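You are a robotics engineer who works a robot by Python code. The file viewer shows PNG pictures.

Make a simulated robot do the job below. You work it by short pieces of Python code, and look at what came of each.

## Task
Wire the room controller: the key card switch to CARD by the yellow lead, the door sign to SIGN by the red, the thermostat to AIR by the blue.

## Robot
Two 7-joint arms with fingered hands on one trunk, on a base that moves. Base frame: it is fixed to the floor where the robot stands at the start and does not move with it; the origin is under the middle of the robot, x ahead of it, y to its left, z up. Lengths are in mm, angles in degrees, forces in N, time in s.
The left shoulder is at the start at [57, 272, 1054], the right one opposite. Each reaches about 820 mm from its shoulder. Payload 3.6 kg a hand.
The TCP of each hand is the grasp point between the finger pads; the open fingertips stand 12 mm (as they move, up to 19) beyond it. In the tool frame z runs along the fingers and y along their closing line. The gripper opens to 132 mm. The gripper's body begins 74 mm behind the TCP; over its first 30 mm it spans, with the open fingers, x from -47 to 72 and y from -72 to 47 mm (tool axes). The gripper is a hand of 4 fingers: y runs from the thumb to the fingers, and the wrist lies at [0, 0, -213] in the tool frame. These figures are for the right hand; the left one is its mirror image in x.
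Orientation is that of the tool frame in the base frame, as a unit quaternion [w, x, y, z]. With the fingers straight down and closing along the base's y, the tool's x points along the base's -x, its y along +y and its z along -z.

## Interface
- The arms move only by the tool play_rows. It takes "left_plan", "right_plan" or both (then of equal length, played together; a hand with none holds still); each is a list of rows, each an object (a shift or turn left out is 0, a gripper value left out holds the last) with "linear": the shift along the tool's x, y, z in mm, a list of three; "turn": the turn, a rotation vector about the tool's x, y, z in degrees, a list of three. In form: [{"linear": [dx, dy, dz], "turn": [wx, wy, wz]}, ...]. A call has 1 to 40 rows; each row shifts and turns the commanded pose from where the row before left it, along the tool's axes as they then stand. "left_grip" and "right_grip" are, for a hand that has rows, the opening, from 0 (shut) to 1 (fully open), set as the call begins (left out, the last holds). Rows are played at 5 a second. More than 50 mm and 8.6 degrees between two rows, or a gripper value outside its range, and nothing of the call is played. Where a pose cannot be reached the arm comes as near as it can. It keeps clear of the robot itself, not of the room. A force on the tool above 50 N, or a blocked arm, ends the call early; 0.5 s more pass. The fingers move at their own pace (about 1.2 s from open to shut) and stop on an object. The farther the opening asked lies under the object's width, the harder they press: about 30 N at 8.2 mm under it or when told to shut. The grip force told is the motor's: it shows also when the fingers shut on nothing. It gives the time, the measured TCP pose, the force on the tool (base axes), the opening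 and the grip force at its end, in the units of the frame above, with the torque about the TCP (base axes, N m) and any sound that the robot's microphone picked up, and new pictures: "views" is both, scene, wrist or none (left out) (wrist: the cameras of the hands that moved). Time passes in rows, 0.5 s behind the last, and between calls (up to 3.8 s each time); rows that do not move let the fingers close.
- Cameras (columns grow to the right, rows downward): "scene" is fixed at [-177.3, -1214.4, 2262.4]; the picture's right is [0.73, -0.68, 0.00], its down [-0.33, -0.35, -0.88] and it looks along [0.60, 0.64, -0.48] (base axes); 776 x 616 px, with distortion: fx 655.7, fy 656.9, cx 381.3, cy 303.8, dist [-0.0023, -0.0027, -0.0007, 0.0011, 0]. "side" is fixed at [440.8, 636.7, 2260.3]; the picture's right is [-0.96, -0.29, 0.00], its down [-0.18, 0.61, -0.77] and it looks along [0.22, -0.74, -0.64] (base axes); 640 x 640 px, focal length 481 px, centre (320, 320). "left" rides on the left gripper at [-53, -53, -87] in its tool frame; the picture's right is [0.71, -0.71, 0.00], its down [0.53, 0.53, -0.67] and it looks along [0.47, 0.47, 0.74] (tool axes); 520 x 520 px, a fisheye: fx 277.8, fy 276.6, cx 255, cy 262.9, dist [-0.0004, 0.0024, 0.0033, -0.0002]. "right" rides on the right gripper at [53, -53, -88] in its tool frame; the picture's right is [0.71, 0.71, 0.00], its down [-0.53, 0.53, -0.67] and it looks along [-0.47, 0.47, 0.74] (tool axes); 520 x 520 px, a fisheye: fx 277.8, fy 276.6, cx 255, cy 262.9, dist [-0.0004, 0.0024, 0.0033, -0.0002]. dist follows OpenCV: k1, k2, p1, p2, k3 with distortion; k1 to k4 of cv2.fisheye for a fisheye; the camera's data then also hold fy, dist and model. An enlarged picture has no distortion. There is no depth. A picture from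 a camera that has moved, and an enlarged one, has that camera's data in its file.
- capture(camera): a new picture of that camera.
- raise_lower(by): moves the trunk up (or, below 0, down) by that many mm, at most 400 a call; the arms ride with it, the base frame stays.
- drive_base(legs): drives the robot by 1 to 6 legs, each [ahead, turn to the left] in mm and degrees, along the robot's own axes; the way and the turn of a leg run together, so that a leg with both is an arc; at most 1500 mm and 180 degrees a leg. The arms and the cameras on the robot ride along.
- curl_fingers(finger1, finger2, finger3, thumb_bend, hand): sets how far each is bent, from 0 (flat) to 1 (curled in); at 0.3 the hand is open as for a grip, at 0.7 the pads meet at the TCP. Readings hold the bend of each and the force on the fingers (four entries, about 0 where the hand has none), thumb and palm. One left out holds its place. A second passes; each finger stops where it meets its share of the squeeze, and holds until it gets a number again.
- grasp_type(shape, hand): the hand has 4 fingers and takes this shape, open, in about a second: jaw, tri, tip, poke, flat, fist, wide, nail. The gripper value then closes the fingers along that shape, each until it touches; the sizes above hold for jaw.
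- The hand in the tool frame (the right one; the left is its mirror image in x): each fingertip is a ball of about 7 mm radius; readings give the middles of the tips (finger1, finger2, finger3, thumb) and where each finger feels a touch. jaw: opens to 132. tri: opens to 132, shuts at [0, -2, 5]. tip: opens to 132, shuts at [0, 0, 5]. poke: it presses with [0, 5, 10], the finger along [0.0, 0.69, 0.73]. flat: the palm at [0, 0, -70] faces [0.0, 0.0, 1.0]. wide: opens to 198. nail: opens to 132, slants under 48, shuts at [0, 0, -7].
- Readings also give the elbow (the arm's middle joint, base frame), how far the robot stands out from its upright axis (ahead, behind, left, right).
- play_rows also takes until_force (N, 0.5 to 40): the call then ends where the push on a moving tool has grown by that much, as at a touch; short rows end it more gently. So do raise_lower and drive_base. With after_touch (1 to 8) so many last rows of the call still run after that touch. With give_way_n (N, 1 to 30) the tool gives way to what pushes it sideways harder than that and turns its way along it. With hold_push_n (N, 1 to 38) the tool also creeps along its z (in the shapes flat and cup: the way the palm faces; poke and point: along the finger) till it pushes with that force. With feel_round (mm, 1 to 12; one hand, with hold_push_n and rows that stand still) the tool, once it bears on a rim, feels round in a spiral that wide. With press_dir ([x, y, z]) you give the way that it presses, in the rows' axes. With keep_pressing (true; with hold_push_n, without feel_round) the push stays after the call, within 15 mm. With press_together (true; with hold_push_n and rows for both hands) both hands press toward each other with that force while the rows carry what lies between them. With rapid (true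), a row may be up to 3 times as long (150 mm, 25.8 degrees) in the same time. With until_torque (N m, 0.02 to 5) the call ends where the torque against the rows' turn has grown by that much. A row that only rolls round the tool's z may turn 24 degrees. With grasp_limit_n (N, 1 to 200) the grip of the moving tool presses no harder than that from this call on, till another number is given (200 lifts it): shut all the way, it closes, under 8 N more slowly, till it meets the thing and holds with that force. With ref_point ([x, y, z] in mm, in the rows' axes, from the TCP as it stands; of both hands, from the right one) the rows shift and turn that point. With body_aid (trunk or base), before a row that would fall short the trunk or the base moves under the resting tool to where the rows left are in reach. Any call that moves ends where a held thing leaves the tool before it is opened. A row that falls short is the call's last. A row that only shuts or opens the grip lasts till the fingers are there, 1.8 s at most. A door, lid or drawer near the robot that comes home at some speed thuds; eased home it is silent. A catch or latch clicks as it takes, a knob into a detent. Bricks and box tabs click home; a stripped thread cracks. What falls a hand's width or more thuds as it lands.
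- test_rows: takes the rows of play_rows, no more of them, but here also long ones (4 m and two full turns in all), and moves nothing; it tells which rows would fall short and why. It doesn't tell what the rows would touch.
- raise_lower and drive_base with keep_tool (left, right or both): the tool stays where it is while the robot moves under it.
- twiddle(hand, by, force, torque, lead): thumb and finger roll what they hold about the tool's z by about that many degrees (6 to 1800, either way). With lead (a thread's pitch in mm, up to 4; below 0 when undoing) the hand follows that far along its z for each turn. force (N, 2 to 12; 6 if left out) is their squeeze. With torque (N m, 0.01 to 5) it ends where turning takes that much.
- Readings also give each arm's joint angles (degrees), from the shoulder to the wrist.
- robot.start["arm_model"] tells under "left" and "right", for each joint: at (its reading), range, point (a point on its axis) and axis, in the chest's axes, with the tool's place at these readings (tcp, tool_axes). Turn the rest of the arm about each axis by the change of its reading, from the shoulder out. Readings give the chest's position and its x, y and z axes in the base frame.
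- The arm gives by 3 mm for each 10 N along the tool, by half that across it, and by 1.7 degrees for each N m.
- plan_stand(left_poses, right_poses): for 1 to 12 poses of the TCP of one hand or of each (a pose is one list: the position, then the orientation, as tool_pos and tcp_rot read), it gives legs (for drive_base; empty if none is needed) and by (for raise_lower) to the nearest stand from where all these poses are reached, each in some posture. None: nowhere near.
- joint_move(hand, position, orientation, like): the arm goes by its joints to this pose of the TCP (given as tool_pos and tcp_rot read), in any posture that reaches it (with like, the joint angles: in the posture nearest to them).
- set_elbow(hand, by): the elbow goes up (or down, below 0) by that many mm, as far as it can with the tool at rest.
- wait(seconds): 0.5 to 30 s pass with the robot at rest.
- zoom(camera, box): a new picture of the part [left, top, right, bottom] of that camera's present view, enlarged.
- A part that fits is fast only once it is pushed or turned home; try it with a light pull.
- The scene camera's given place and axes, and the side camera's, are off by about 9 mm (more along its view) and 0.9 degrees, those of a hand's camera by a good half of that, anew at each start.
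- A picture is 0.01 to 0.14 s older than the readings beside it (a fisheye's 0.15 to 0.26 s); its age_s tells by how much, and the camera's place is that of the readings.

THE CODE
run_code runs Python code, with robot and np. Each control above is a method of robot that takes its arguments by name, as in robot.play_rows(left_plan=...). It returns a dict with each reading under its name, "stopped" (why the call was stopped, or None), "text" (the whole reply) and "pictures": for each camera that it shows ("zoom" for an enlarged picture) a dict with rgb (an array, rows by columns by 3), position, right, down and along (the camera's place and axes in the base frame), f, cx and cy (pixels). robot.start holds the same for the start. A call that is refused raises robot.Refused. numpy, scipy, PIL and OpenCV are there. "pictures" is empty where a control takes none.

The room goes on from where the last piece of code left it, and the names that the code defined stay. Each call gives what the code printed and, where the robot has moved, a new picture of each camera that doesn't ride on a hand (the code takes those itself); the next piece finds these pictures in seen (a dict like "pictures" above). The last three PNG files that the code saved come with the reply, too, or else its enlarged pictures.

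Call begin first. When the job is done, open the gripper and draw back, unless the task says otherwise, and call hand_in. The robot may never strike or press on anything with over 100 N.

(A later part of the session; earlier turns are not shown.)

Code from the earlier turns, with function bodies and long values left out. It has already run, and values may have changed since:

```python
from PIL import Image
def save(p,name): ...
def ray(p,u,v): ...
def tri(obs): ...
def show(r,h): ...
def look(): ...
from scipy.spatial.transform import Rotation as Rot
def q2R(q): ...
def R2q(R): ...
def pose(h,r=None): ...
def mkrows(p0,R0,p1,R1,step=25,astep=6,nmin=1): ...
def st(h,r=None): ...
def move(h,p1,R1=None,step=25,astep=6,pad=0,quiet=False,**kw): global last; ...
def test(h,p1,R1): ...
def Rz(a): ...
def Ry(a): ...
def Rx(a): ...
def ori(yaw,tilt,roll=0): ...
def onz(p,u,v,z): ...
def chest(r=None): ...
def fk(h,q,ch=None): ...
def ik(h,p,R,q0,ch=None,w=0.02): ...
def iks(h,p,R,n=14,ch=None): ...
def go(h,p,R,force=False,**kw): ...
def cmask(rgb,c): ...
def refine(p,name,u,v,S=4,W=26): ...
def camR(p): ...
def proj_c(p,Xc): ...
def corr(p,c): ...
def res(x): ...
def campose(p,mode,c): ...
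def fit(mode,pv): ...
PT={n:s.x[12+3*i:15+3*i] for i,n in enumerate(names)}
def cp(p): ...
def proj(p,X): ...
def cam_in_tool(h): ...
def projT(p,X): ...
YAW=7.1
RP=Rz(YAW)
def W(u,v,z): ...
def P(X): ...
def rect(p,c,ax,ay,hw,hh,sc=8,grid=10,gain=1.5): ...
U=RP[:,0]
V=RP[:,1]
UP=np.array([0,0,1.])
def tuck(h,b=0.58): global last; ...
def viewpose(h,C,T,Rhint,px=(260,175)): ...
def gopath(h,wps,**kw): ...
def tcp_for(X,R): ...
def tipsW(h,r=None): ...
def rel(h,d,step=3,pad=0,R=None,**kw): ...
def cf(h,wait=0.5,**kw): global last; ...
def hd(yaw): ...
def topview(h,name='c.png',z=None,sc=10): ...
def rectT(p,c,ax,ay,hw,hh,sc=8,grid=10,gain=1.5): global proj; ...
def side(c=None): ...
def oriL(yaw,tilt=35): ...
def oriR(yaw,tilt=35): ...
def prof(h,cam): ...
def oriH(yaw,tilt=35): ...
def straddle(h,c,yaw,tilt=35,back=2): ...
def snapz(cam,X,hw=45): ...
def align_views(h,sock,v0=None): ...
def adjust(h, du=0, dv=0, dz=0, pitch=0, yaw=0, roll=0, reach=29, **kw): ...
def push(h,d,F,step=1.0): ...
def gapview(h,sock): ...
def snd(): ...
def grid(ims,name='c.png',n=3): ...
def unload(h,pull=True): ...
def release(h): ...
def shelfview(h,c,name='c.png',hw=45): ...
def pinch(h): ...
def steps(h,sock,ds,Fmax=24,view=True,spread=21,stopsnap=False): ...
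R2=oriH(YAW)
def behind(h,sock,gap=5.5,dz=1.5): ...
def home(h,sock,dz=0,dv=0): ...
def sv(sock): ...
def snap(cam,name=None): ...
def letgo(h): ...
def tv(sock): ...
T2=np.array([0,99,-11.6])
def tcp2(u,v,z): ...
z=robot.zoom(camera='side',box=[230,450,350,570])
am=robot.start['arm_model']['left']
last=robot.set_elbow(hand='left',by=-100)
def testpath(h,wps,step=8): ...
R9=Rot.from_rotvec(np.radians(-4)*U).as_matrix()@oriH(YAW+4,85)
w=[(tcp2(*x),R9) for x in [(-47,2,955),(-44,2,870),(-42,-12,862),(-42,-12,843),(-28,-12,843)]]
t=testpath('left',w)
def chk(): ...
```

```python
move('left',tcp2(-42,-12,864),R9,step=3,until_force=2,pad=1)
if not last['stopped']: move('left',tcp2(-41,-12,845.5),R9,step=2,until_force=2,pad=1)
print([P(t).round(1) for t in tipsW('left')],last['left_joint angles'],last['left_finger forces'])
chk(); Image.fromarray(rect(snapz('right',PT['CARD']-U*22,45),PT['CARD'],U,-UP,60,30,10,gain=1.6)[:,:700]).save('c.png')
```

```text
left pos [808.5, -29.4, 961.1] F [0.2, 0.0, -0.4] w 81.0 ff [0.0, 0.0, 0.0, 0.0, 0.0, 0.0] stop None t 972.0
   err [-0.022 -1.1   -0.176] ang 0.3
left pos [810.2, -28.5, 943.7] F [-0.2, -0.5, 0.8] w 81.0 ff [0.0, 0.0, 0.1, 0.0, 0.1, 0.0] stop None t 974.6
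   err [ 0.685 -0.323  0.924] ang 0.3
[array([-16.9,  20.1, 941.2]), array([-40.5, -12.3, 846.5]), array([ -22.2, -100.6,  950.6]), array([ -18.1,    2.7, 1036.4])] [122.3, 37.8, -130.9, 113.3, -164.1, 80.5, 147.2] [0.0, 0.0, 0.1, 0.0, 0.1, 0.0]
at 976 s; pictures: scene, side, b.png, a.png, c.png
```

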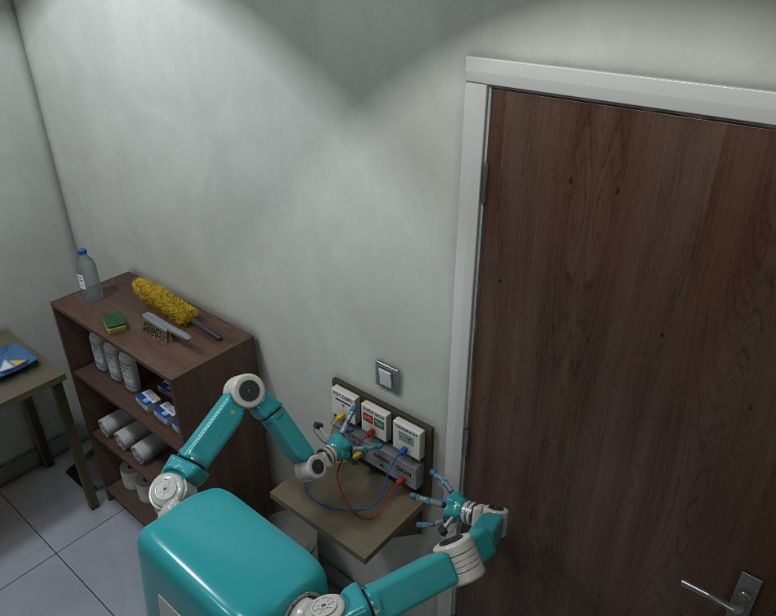

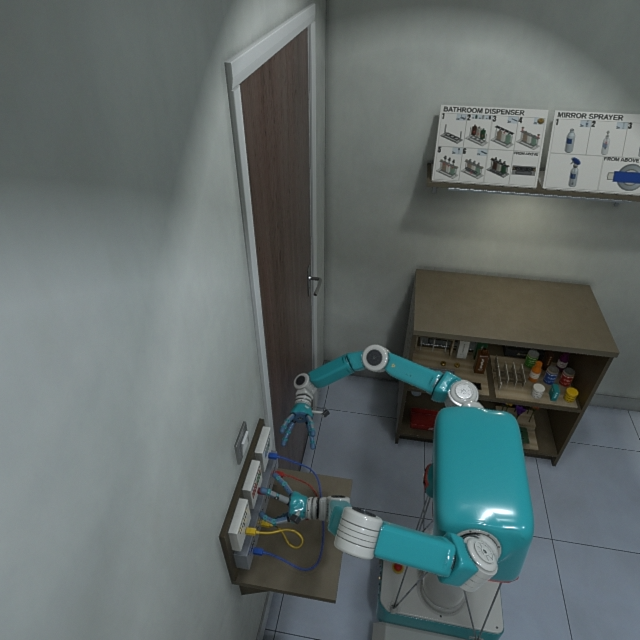

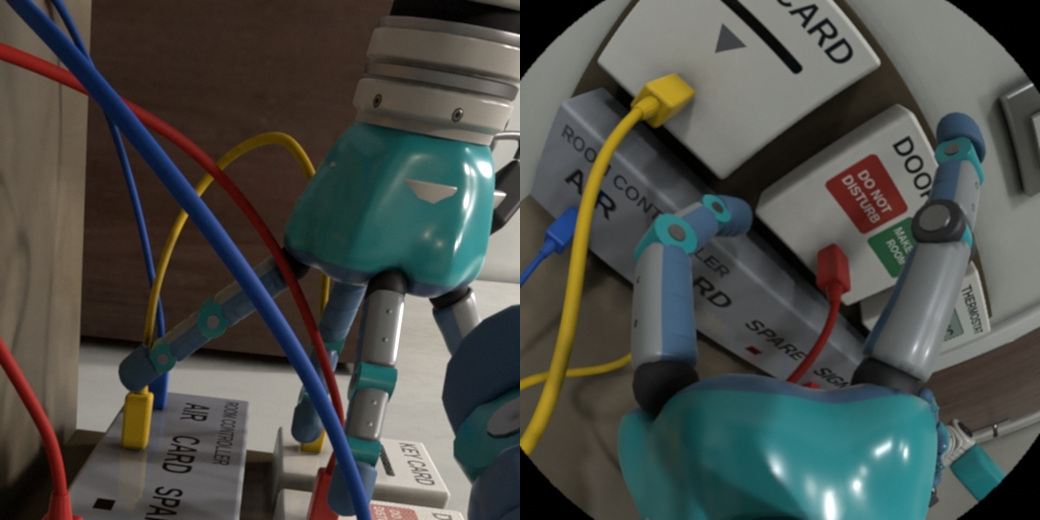

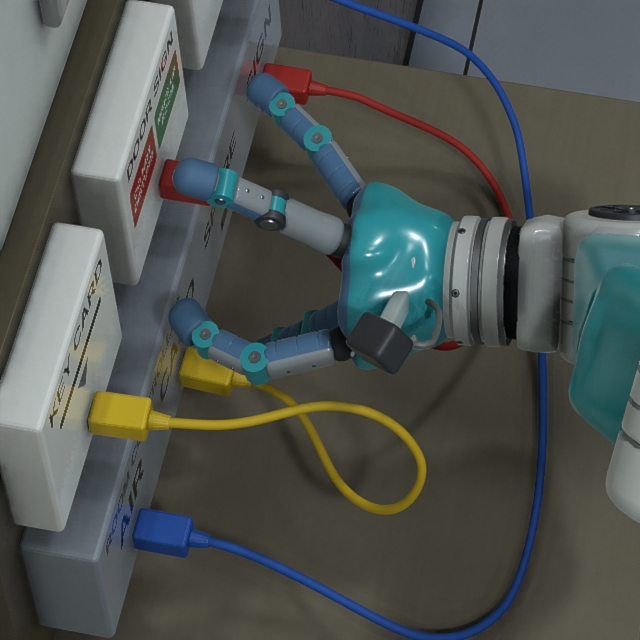

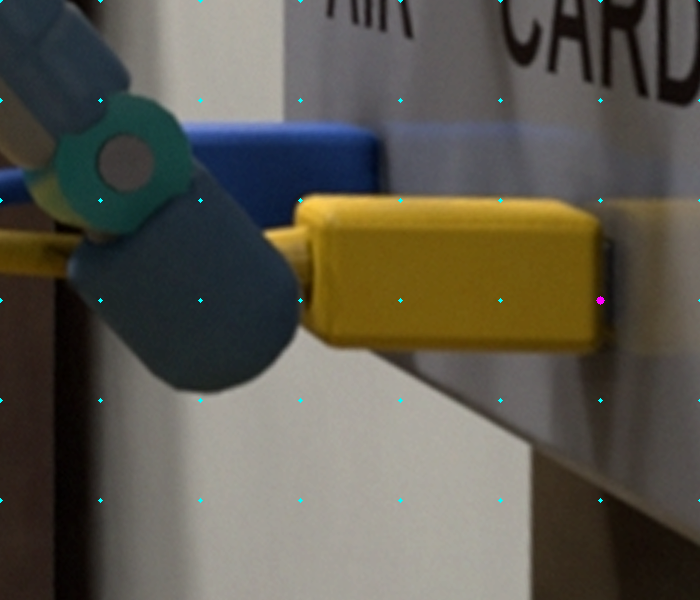

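```python
rel('left',V*2.5,step=0.6,until_force=1.2,pad=1)
ims=[gapview('left','CARD')]
for k in range(8):
    rel('left',U*(2.5 if k==0 else 1.6),step=0.75,pad=2,quiet=True); s_=snd()
    F=RP.T@np.array(last['left_mean force'])
    print(k,F.round(1),P(tipsW('left')[1]).round(1),last['left_finger forces'],s_)
    ims.append(gapview('left','CARD'))
    if F[0]<-8 or abs(F[1])>5 or abs(F[2])>5: break
grid(ims)
```

```text
left pos [810.5, -27.0, 942.1] F [0.0, -0.8, 0.2] w 81.0 ff [0.1, 0.0, 0.0, 0.0, 0.0, 0.0] stop None t 977.5
   err [ 0.609 -1.081 -1.7  ] ang 0.0
0 [ 0.1 -0.1  0.1] [-38.3 -10.6 845.4] [0.0, 0.1, 0.0, 0.0, 0.1, 0.1] []
1 [ 0.2 -0.4  0.3] [-37.6  -9.6 846.5] [0.0, 0.1, 0.0, 0.0, 0.0, 0.0] []
2 [0.1 0.3 0. ] [-36.   -9.2 845.8] [0.0, 0.0, 0.1, 0.1, 0.1, 0.0] []
3 [-0.3 -0.2 -0.2] [-32.7  -9.3 845. ] [0.1, 0.7, 0.0, 0.0, 0.0, 0.1] []
4 [-0.7 -0.6  0.6] [-33.9  -9.6 844.2] [0.1, 1.0, 0.1, 0.1, 0.0, 0.0] []
5 [-0.7 -0.6  0.1] [-31.9 -11.2 844.7] [0.0, 0.7, 0.1, 0.0, 0.1, 0.1] []
6 [-0.4 -1.2 -0.3] [-31.6  -9.6 843. ] [0.0, 1.1, 0.0, 0.0, 0.1, 0.0] []
7 [-0.8 -1.2  0.5] [-26.9 -10.4 844.5] [0.0, 1.4, 0.0, 0.1, 0.0, 0.0] []
at 992 s; pictures: scene, side, c.png
```

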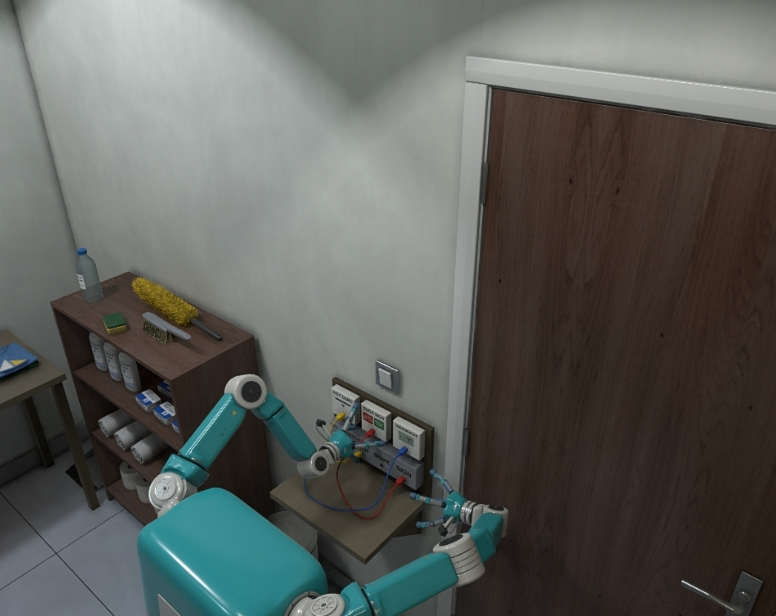

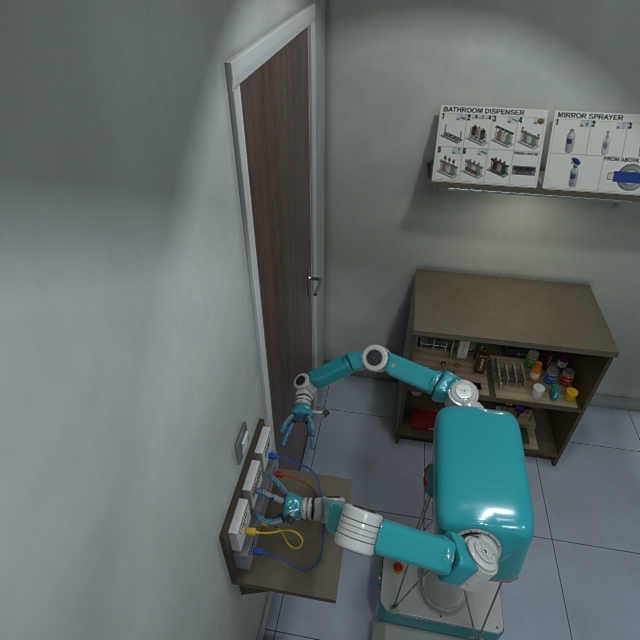

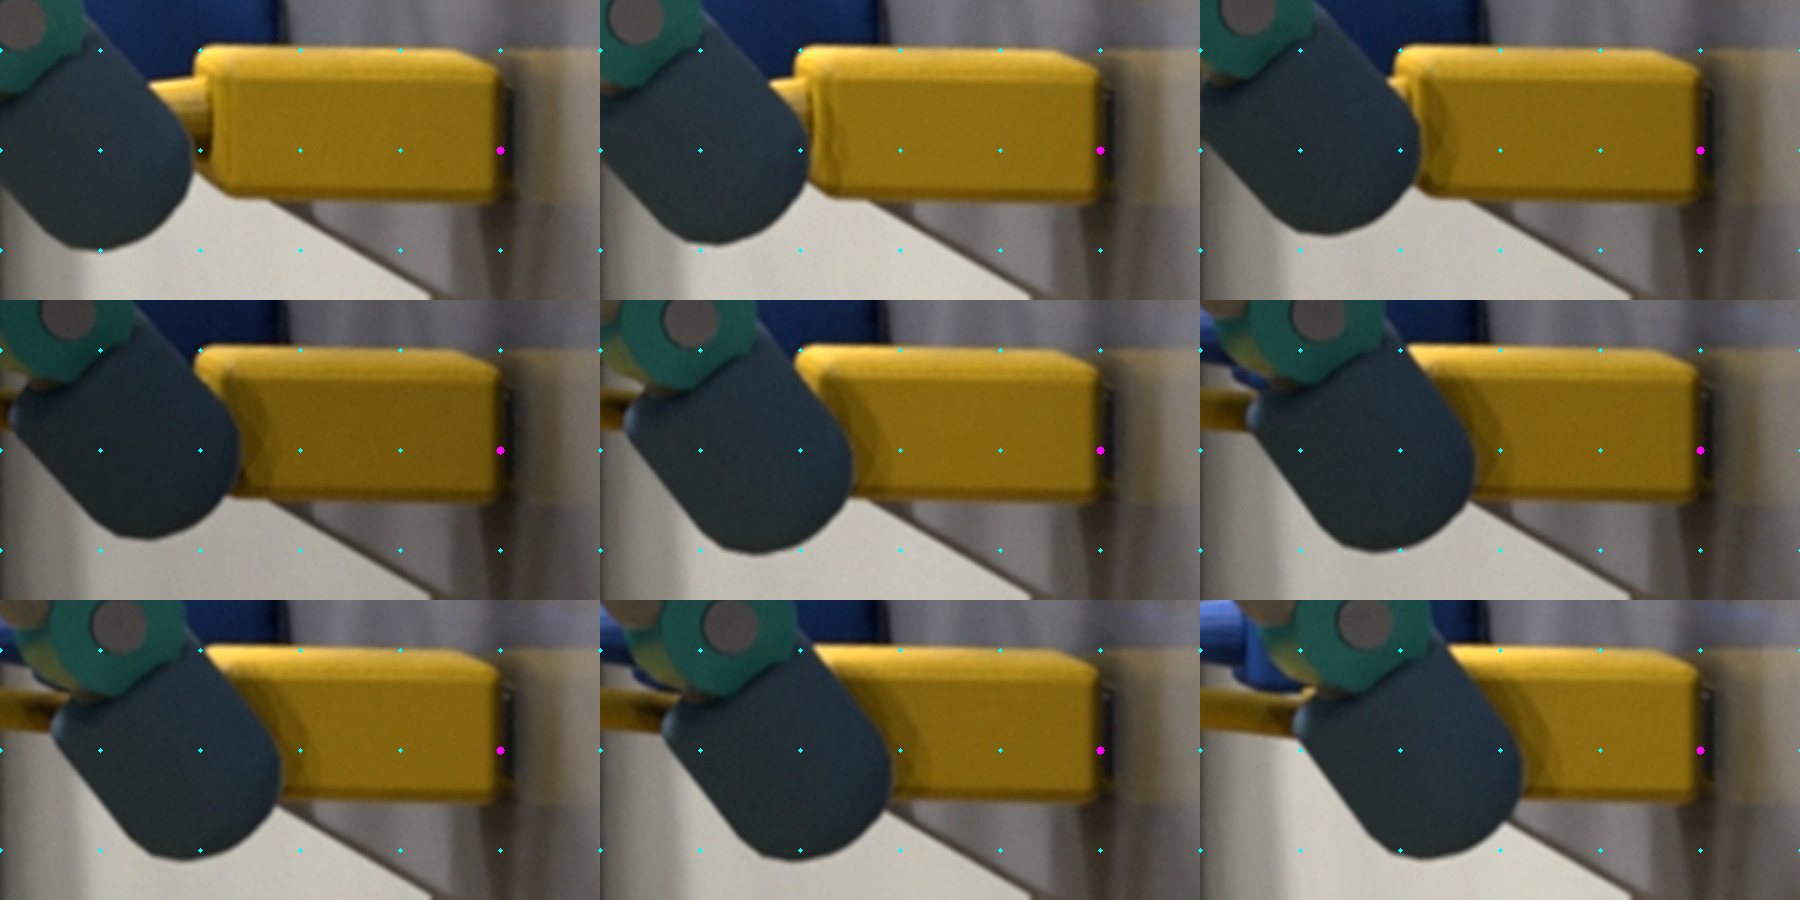

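```python
rel('left',-V*3.5,step=1,pad=1,quiet=True)
move('left',tcp2(-41,-13,846),R9,step=2,until_force=2,pad=1,quiet=True)
for k in range(8):
    rel('left',V*1.6,step=0.8,pad=2,quiet=True)
    F=RP.T@np.array(last['left_mean force']); print(k,F.round(1),P(tipsW('left')[1]).round(1),last['left_finger forces'],last['left_touch'][1])
    if last['left_finger forces'][1]>1.3: break
Image.fromarray(rect(snapz('right',PT['CARD']-U*22,45),PT['CARD'],U,-UP,60,30,10,gain=1.6)[:,:700]).save('c.png')
z=robot.zoom(camera='side',box=[252,510,286,540]); Image.fromarray(z['pictures']['zoom']['rgb']).save('a.png')
```

```text
Traceback (most recent call last):
  File "code124", line 5, in <module>
    F=RP.T@np.array(last['left_mean force']); print(k,F.round(1),P(tipsW('left')[1]).round(1),last['left_finger forces'],last['left_touch'][1])
                                                                                                                         ~~~~^^^^^^^^^^^^^^
KeyError: 'left_touch'
at 997 s; pictures: scene, side
```

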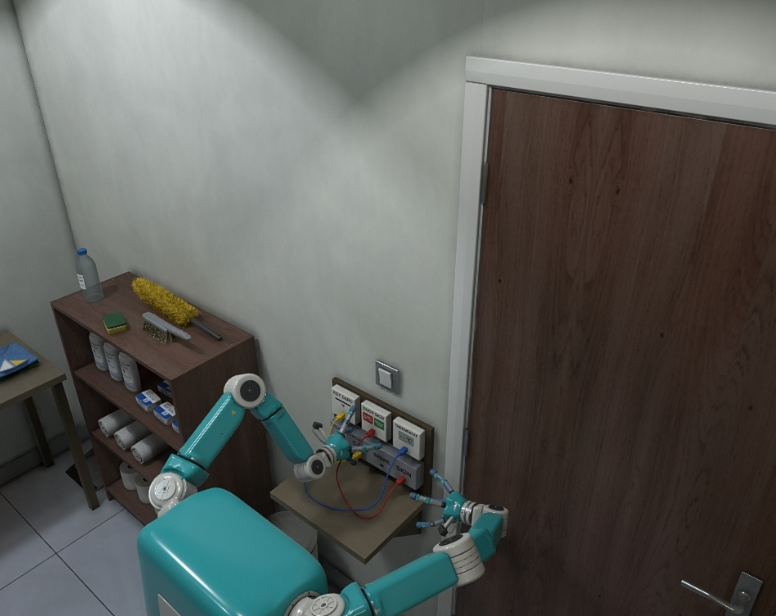

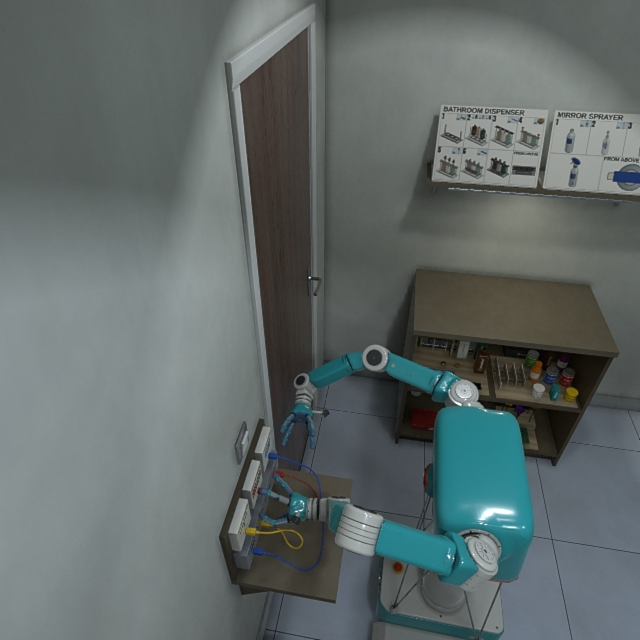

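```python
for k in range(7):
    rel('left',V*1.6,step=0.8,pad=2,quiet=True)
    F=RP.T@np.array(last['left_mean force']); print(k,F.round(1),P(tipsW('left')[1]).round(1),last['left_finger forces'],last.get('left_touch'))
    if last['left_finger forces'][1]>1.3: break
Image.fromarray(rect(snapz('right',PT['CARD']-U*22,45),PT['CARD'],U,-UP,60,30,10,gain=1.6)[:,:700]).save('c.png')
z=robot.zoom(camera='side',box=[245,500,295,550]); Image.fromarray(z['pictures']['zoom']['rgb']).save('a.png')
```

```text
0 [ 0.2 -0.1 -0.2] [-42.8 -10.6 845.7] [0.0, 0.0, 0.1, 0.0, 0.0, 0.0] None
1 [0.2 0.1 0.3] [-43.9  -8.4 843.9] [0.1, 0.0, 0.0, 0.0, 0.1, 0.0] None
2 [-0.1  0.   0. ] [-42.5  -7.1 845. ] [0.0, 0.0, 0.0, 0.1, 0.0, 0.0] None
3 [ 0.  -0.2 -0.2] [-42.4  -6.8 844.7] [0.0, 0.0, 0.0, 0.1, 0.0, 0.0] None
4 [-0.5 -0.3 -0.3] [-42.7  -3.3 843.8] [0.0, 0.2, 0.0, 0.1, 0.0, 0.0] None
5 [-0.2 -1.7  0.4] [-43.7  -3.7 843.5] [0.0, 0.3, 0.1, 0.1, 0.0, 0.0] [None, [-4.1, 96.9, -10.0], None, None]
6 [ 0.3 -2.1  0. ] [-43.7  -0.4 845.5] [0.0, 1.0, 0.1, 0.1, 0.0, 0.0] [None, [-3.5, 98.3, -8.6], None, None]
at 1005 s; pictures: scene, side, c.png, a.png
```

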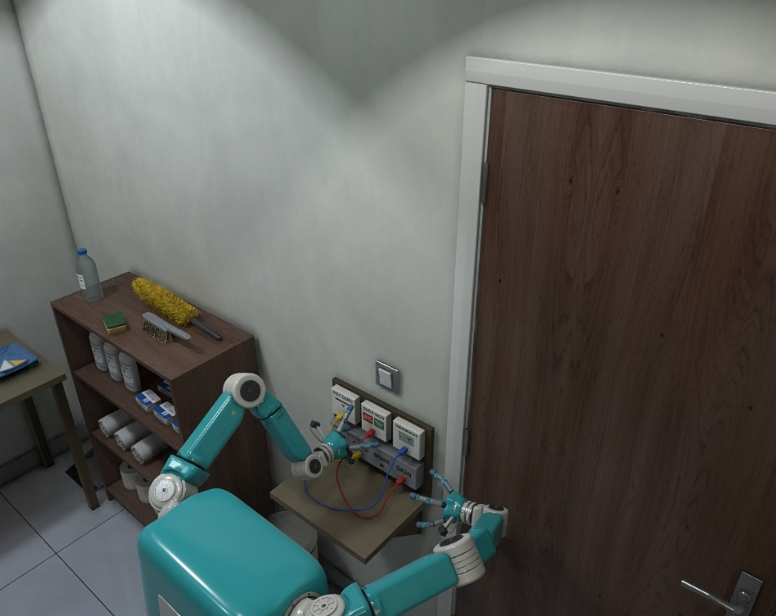

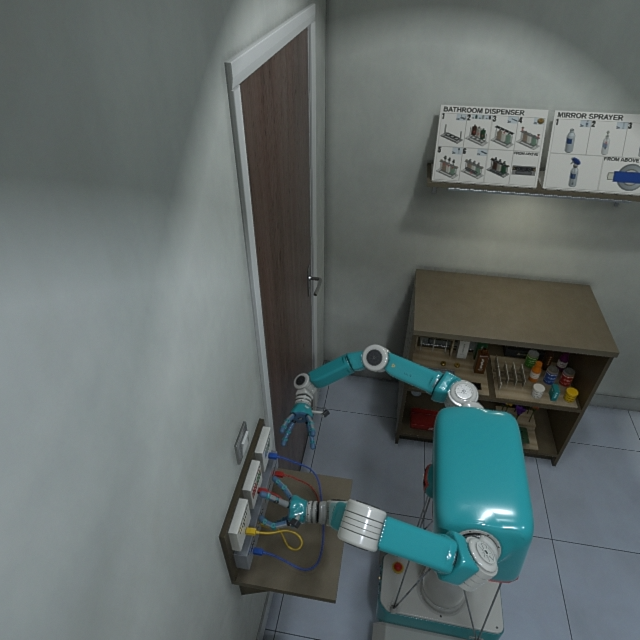

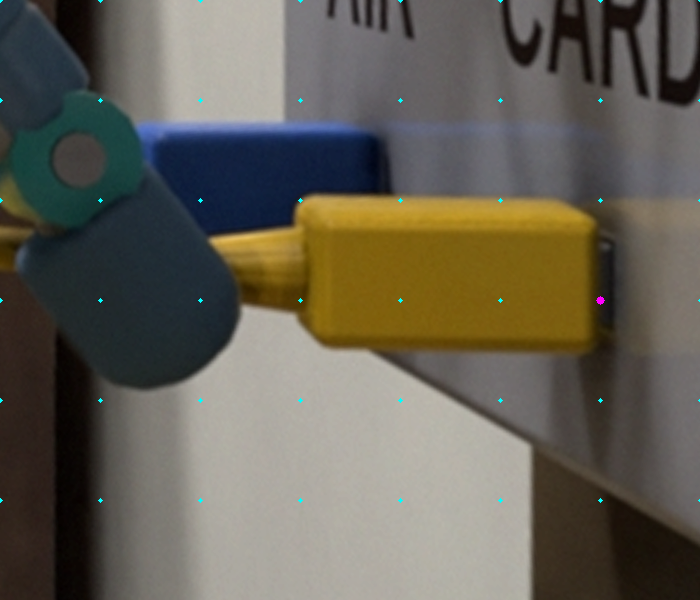

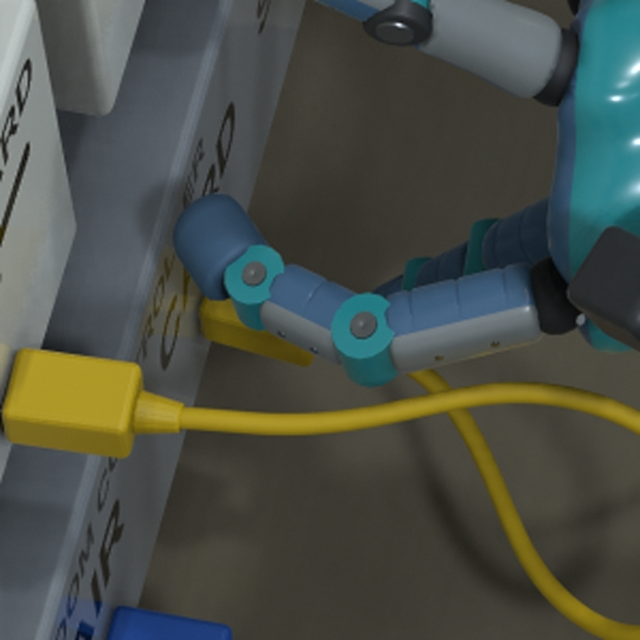

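```python
rel('left',-V*2.0+UP*0.8+U*3,step=1,pad=2,quiet=True)
ims=[gapview('left','CARD')]
for k in range(9):
    rel('left',U*(2.5 if k<2 else 1.6),step=0.75,pad=2,quiet=True); s_=snd()
    F=RP.T@np.array(last['left_mean force'])
    print(k,F.round(1),P(tipsW('left')[1]).round(1),last['left_finger forces'],last.get('left_touch'),s_)
    ims.append(gapview('left','CARD'))
    if F[0]<-8 or abs(F[1])>4.5 or abs(F[2])>5 or P(tipsW('left')[1])[0]>-27: break
grid(ims)
```

```text
0 [-1.3 -1.2 -0.2] [-39.3  -1.4 843.3] [0.0, 0.8, 0.0, 0.0, 0.0, 0.0] [None, [-5.3, 98.7, -12.8], None, None] []
1 [-1.5 -1.3  0. ] [-37.5  -3.3 843.8] [0.0, 1.3, 0.1, 0.1, 0.1, 0.0] [None, [-4.1, 97.9, -13.6], None, None] []
2 [-2.  -1.9 -0.4] [-35.9  -3.2 843. ] [0.1, 1.5, 0.0, 0.0, 0.0, 0.1] [None, [-3.7, 98.4, -13.8], None, None] []
3 [-2.6 -2.  -0.2] [-37.1  -3.7 845. ] [0.0, 2.1, 0.0, 0.0, 0.0, 0.1] [None, [-3.8, 99.7, -14.3], None, None] []
4 [-3.  -2.2  0.9] [-35.2  -3.1 844.2] [0.1, 3.0, 0.1, 0.0, 0.1, 0.0] [None, [-3.0, 99.0, -13.2], None, None] []
5 [-3.2 -1.9  0.7] [-35.2  -3.  843. ] [0.0, 3.6, 0.0, 0.0, 0.0, 0.0] [None, [-2.0, 99.5, -13.2], None, None] []
6 [-4.7 -1.7  0.7] [-35.1  -1.9 842.8] [0.0, 4.4, 0.0, 0.0, 0.0, 0.1] [None, [-0.8, 101.0, -13.8], None, None] []
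7 [-4.8 -1.8  1.4] [-34.   -3.1 842.9] [0.1, 5.4, 0.0, 0.0, 0.1, 0.0] [None, [-0.5, 100.5, -14.2], None, None] []
8 [-5.6 -2.2  1.6] [-33.8  -3.9 842.4] [0.0, 5.8, 0.0, 0.0, 0.0, 0.0] [None, [-1.7, 102.6, -15.4], None, None] []
at 1022 s; pictures: scene, side, c.png
```

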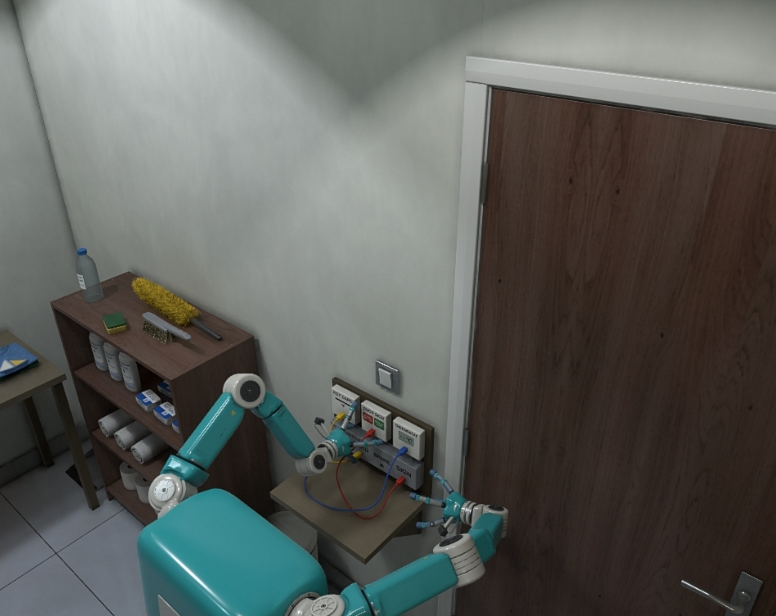

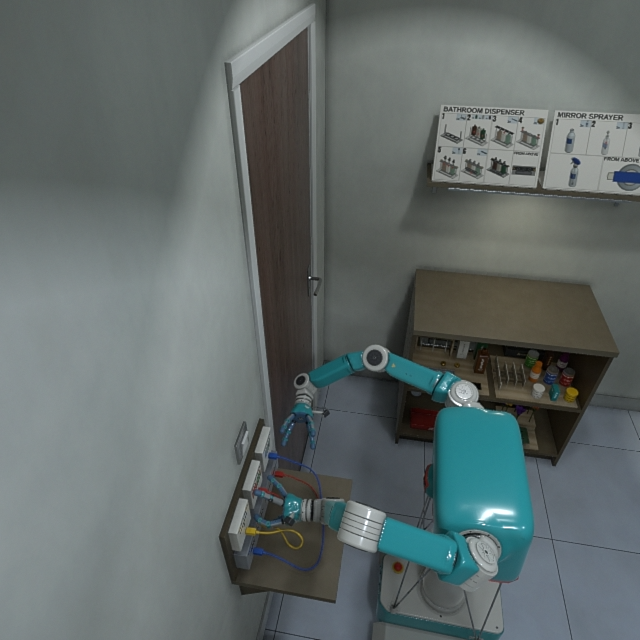

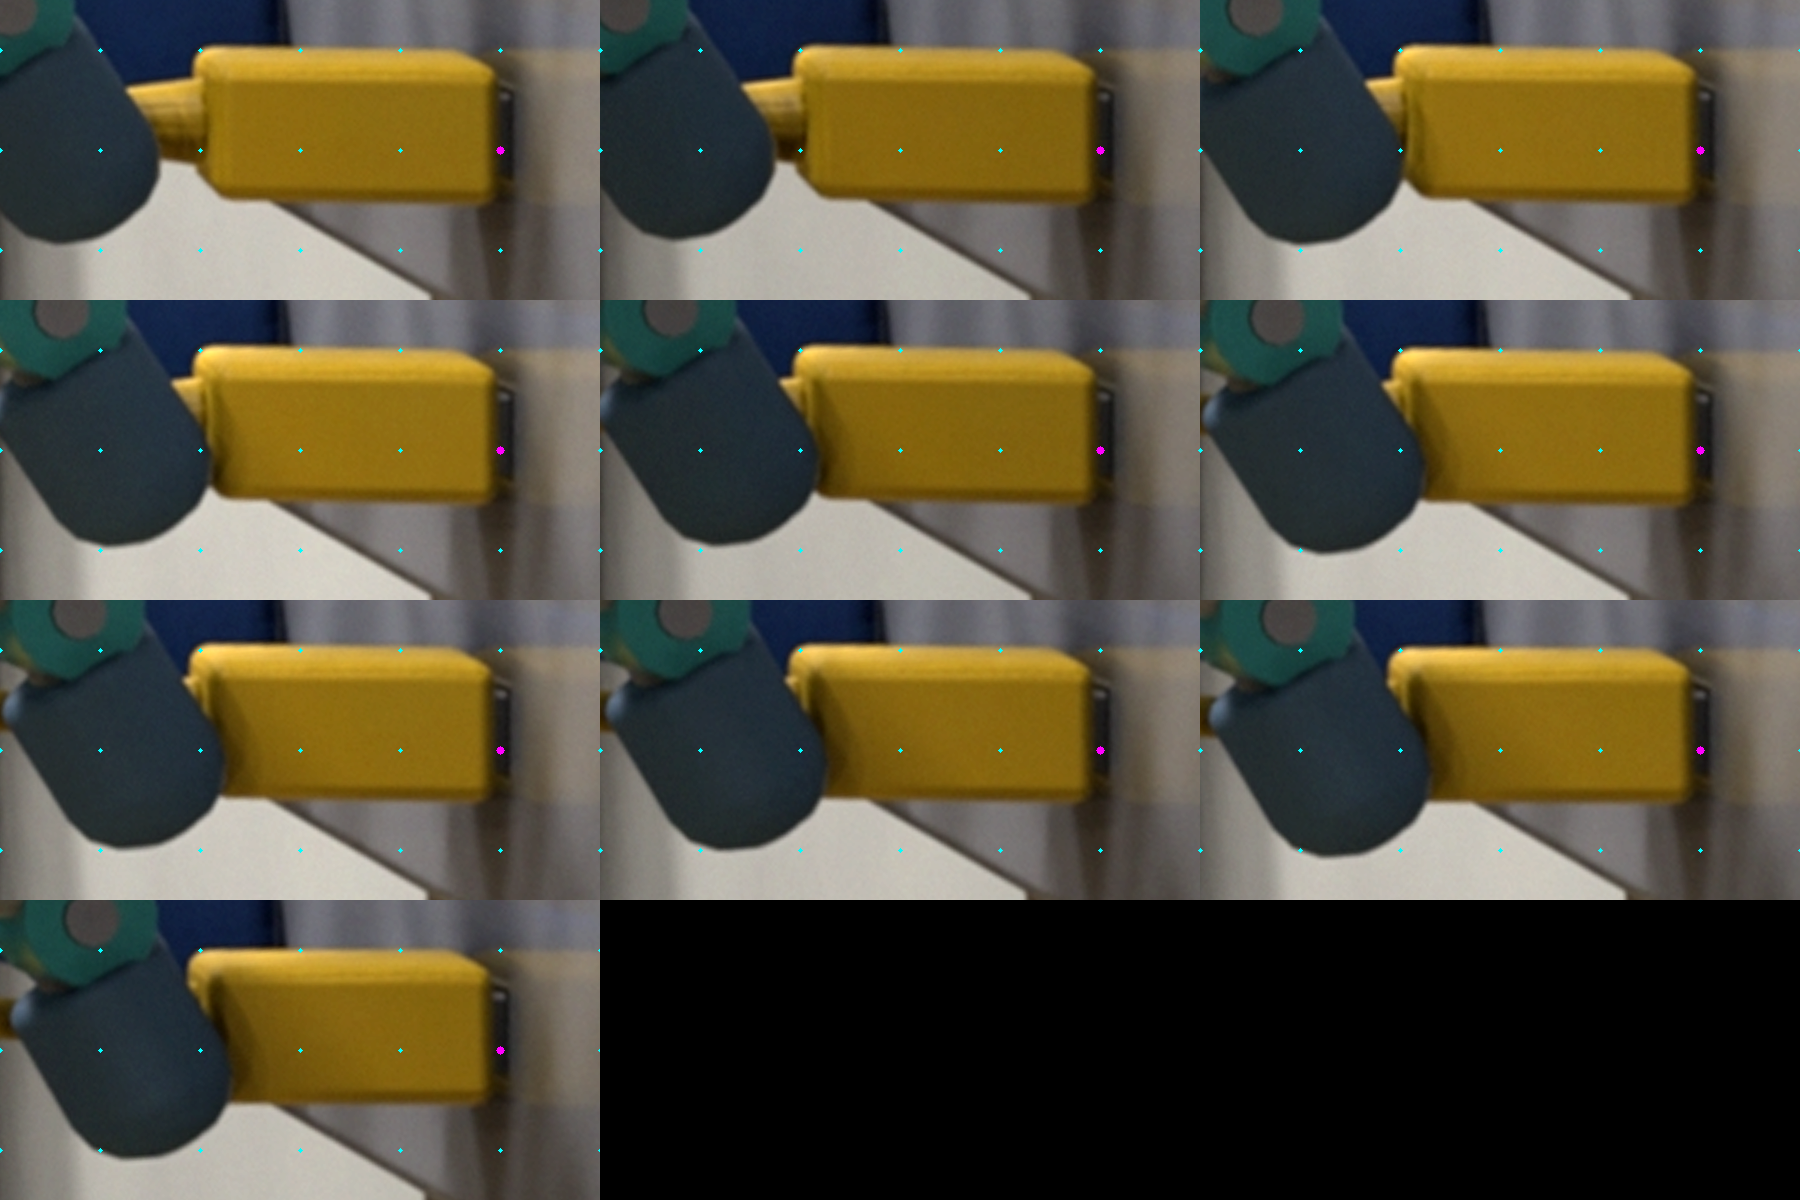

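```python
print([P(t).round(0) for t in tipsW('left')])
ims=[]
for k in range(5):
    rel('left',-V*1.5+UP*0.6,step=0.75,pad=2,quiet=True); s_=snd()
    F=RP.T@np.array(last['left_mean force'])
    print(k,F.round(1),P(tipsW('left')[1]).round(1),last['left_finger forces'],last.get('left_touch'),s_)
    ims.append(gapview('left','CARD'))
    if F[1]>0.6 or F[0]>-2: break
grid(ims); print([P(t).round(0) for t in tipsW('left')])
```

```text
[array([ -3.,  29., 940.]), array([-34.,  -4., 842.]), array([ -8., -91., 949.]), array([  -3.,   12., 1034.])]
0 [-2.5 -2.9 -0. ] [-29.9  -6.2 845.2] [0.1, 3.4, 0.0, 0.0, 0.1, 0.1] [None, [-0.7, 101.7, -14.6], None, None] []
1 [-1.1 -1.7 -0.7] [-27.9  -4.3 844.8] [0.0, 2.4, 0.0, 0.1, 0.1, 0.0] [None, [-2.1, 100.4, -15.1], None, None] []
[array([ -2.,  29., 941.]), array([-28.,  -4., 845.]), array([ -7., -92., 951.]), array([  -4.,   11., 1036.])]
at 1026 s; pictures: scene, side, c.png
```

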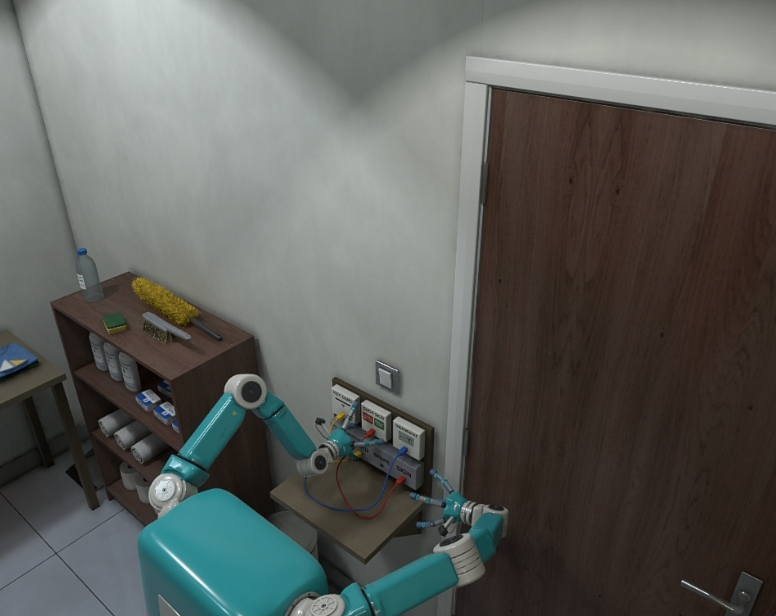

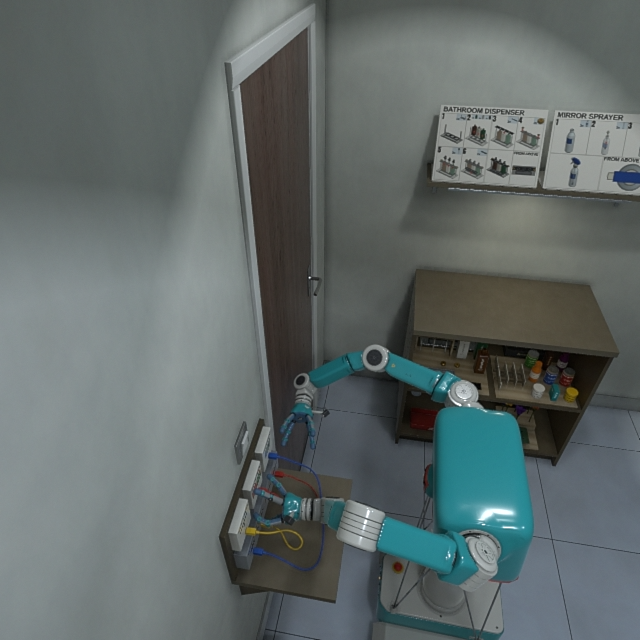

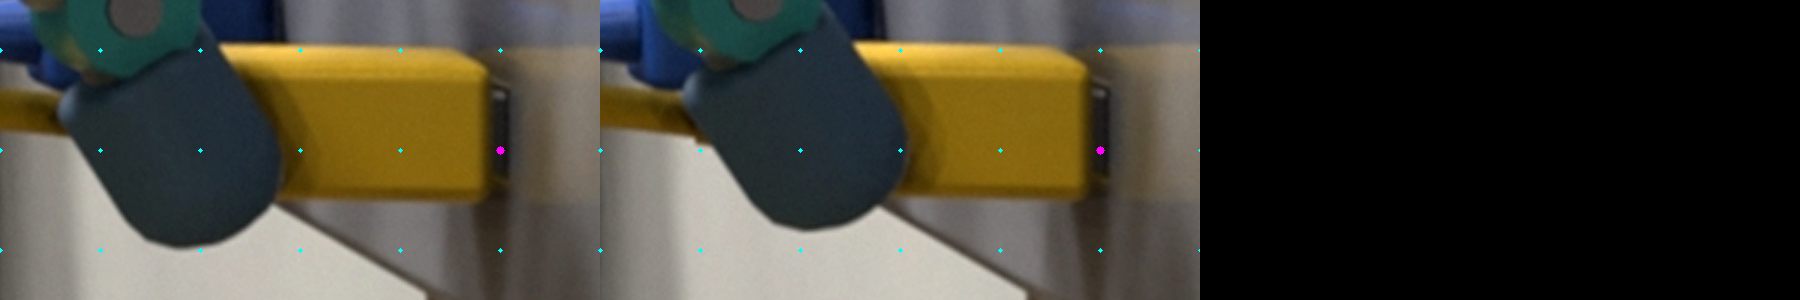

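```python
rel('left',-V*9,step=1.5,pad=1,quiet=True)
move('left',tcp2(-44,-14,846),R9,step=2,until_force=2,pad=1)
move('left',tcp2(-44,-12,866),R9,step=3,until_force=2)
move('left',tcp2(-44,2,880),R9,step=3,until_force=2)
move('left',tcp2(-50,4,965),R9,step=6,until_force=2)
print([P(t).round(0) for t in tipsW('left')])
chk(); grid([sv('CARD'),sv('DOOR'),sv('SIGN')])
```

```text
left pos [806.3, -30.0, 943.4] F [0.0, 0.0, -0.5] w 81.1 ff [0.0, 0.1, 0.1, 0.0, 0.0, 0.1] stop None t 1030.3
   err [-0.485  0.532  0.124] ang 0.3
left pos [806.9, -29.1, 961.5] F [0.2, -0.4, -0.1] w 81.1 ff [0.0, 0.1, 0.1, 0.0, 0.0, 0.0] stop None t 1032.0
   err [ 0.362 -0.553 -1.776] ang 0.6
left pos [805.2, -14.2, 978.6] F [-0.6, 1.0, 0.3] w 81.1 ff [0.1, 0.0, 0.0, 0.0, 0.0, 0.0] stop None t 1033.9
   err [0.393 0.455 1.324] ang 0.2
left pos [799.1, -13.8, 1063.7] F [-0.6, 0.2, 0.3] w 81.1 ff [0.1, 0.0, 0.0, 0.1, 0.0, 0.0] stop None t 1037.8
   err [ 0.494 -0.388  1.424] ang 0.2
[array([ -26.,   36., 1061.]), array([-49.,   4., 966.]), array([ -32.,  -85., 1070.]), array([ -29.,   18., 1156.])]
at 1040 s; pictures: scene, side, b.png, a.png, c.png
```

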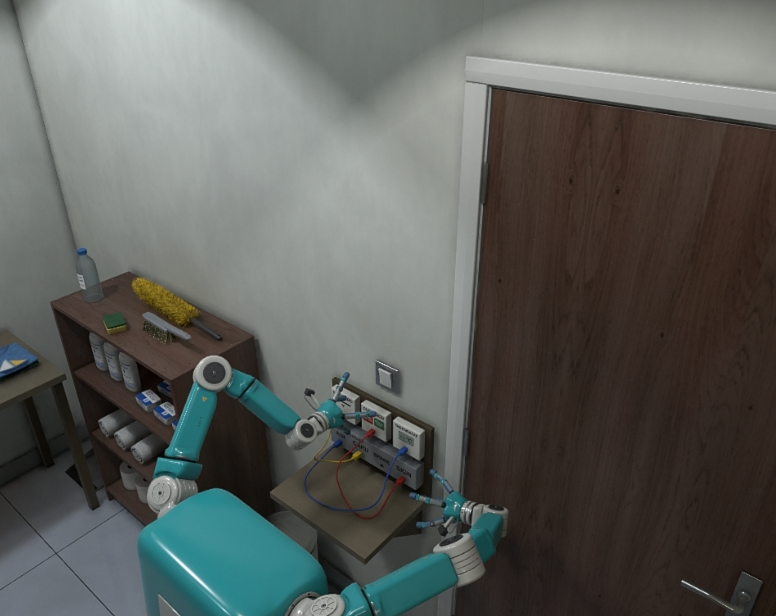

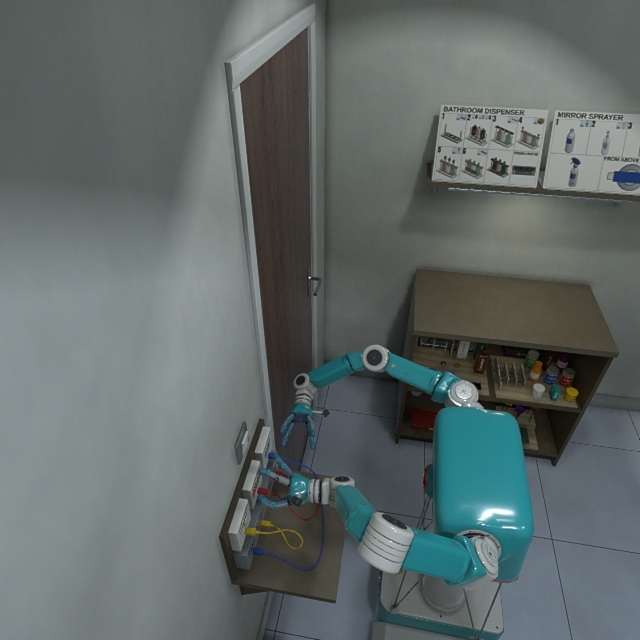

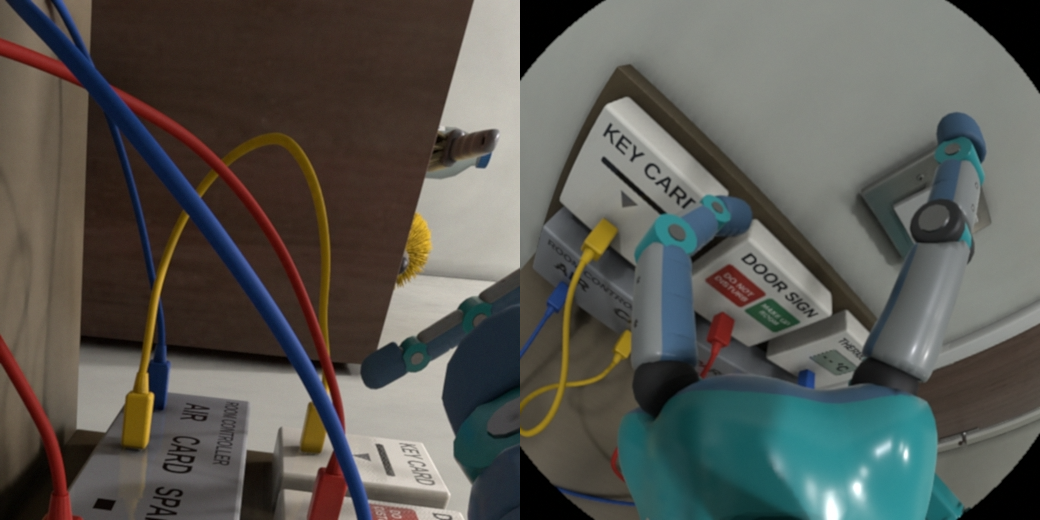

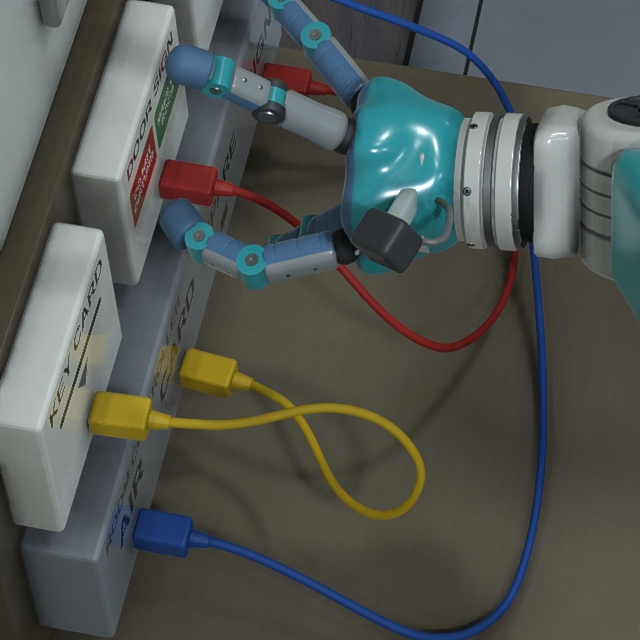

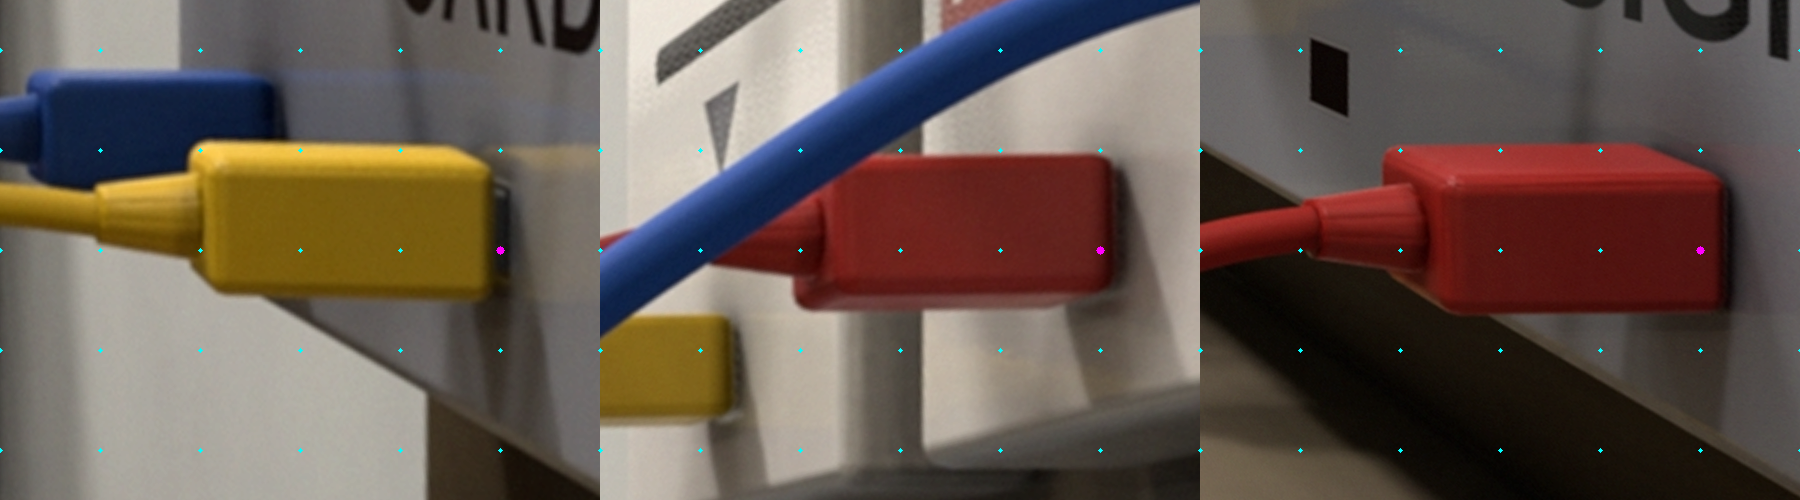

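```python
go('left',tcp2(-110,5,1000),R9,step=12,quiet=True)
RA=Rot.from_rotvec(np.radians(5)*U).as_matrix()@R2
go('left',tcp_for(W(-150,10,1040),RA),RA,step=15)
print(last['left_joint angles'])
```

```text
left pos [677.0, -32.9, 1044.8] F [0.4, 0.1, 0.3] w 81.1 ff [0.0, 0.0, 0.0, 0.1, 0.1, 0.1] stop None t 1044.2
   err [ 0.136 -1.734  0.72 ] ang 0.5
[147.3, 61.1, -115.2, 116.4, -81.8, 64.2, 76.7]
at 1044 s; pictures: scene, side
```

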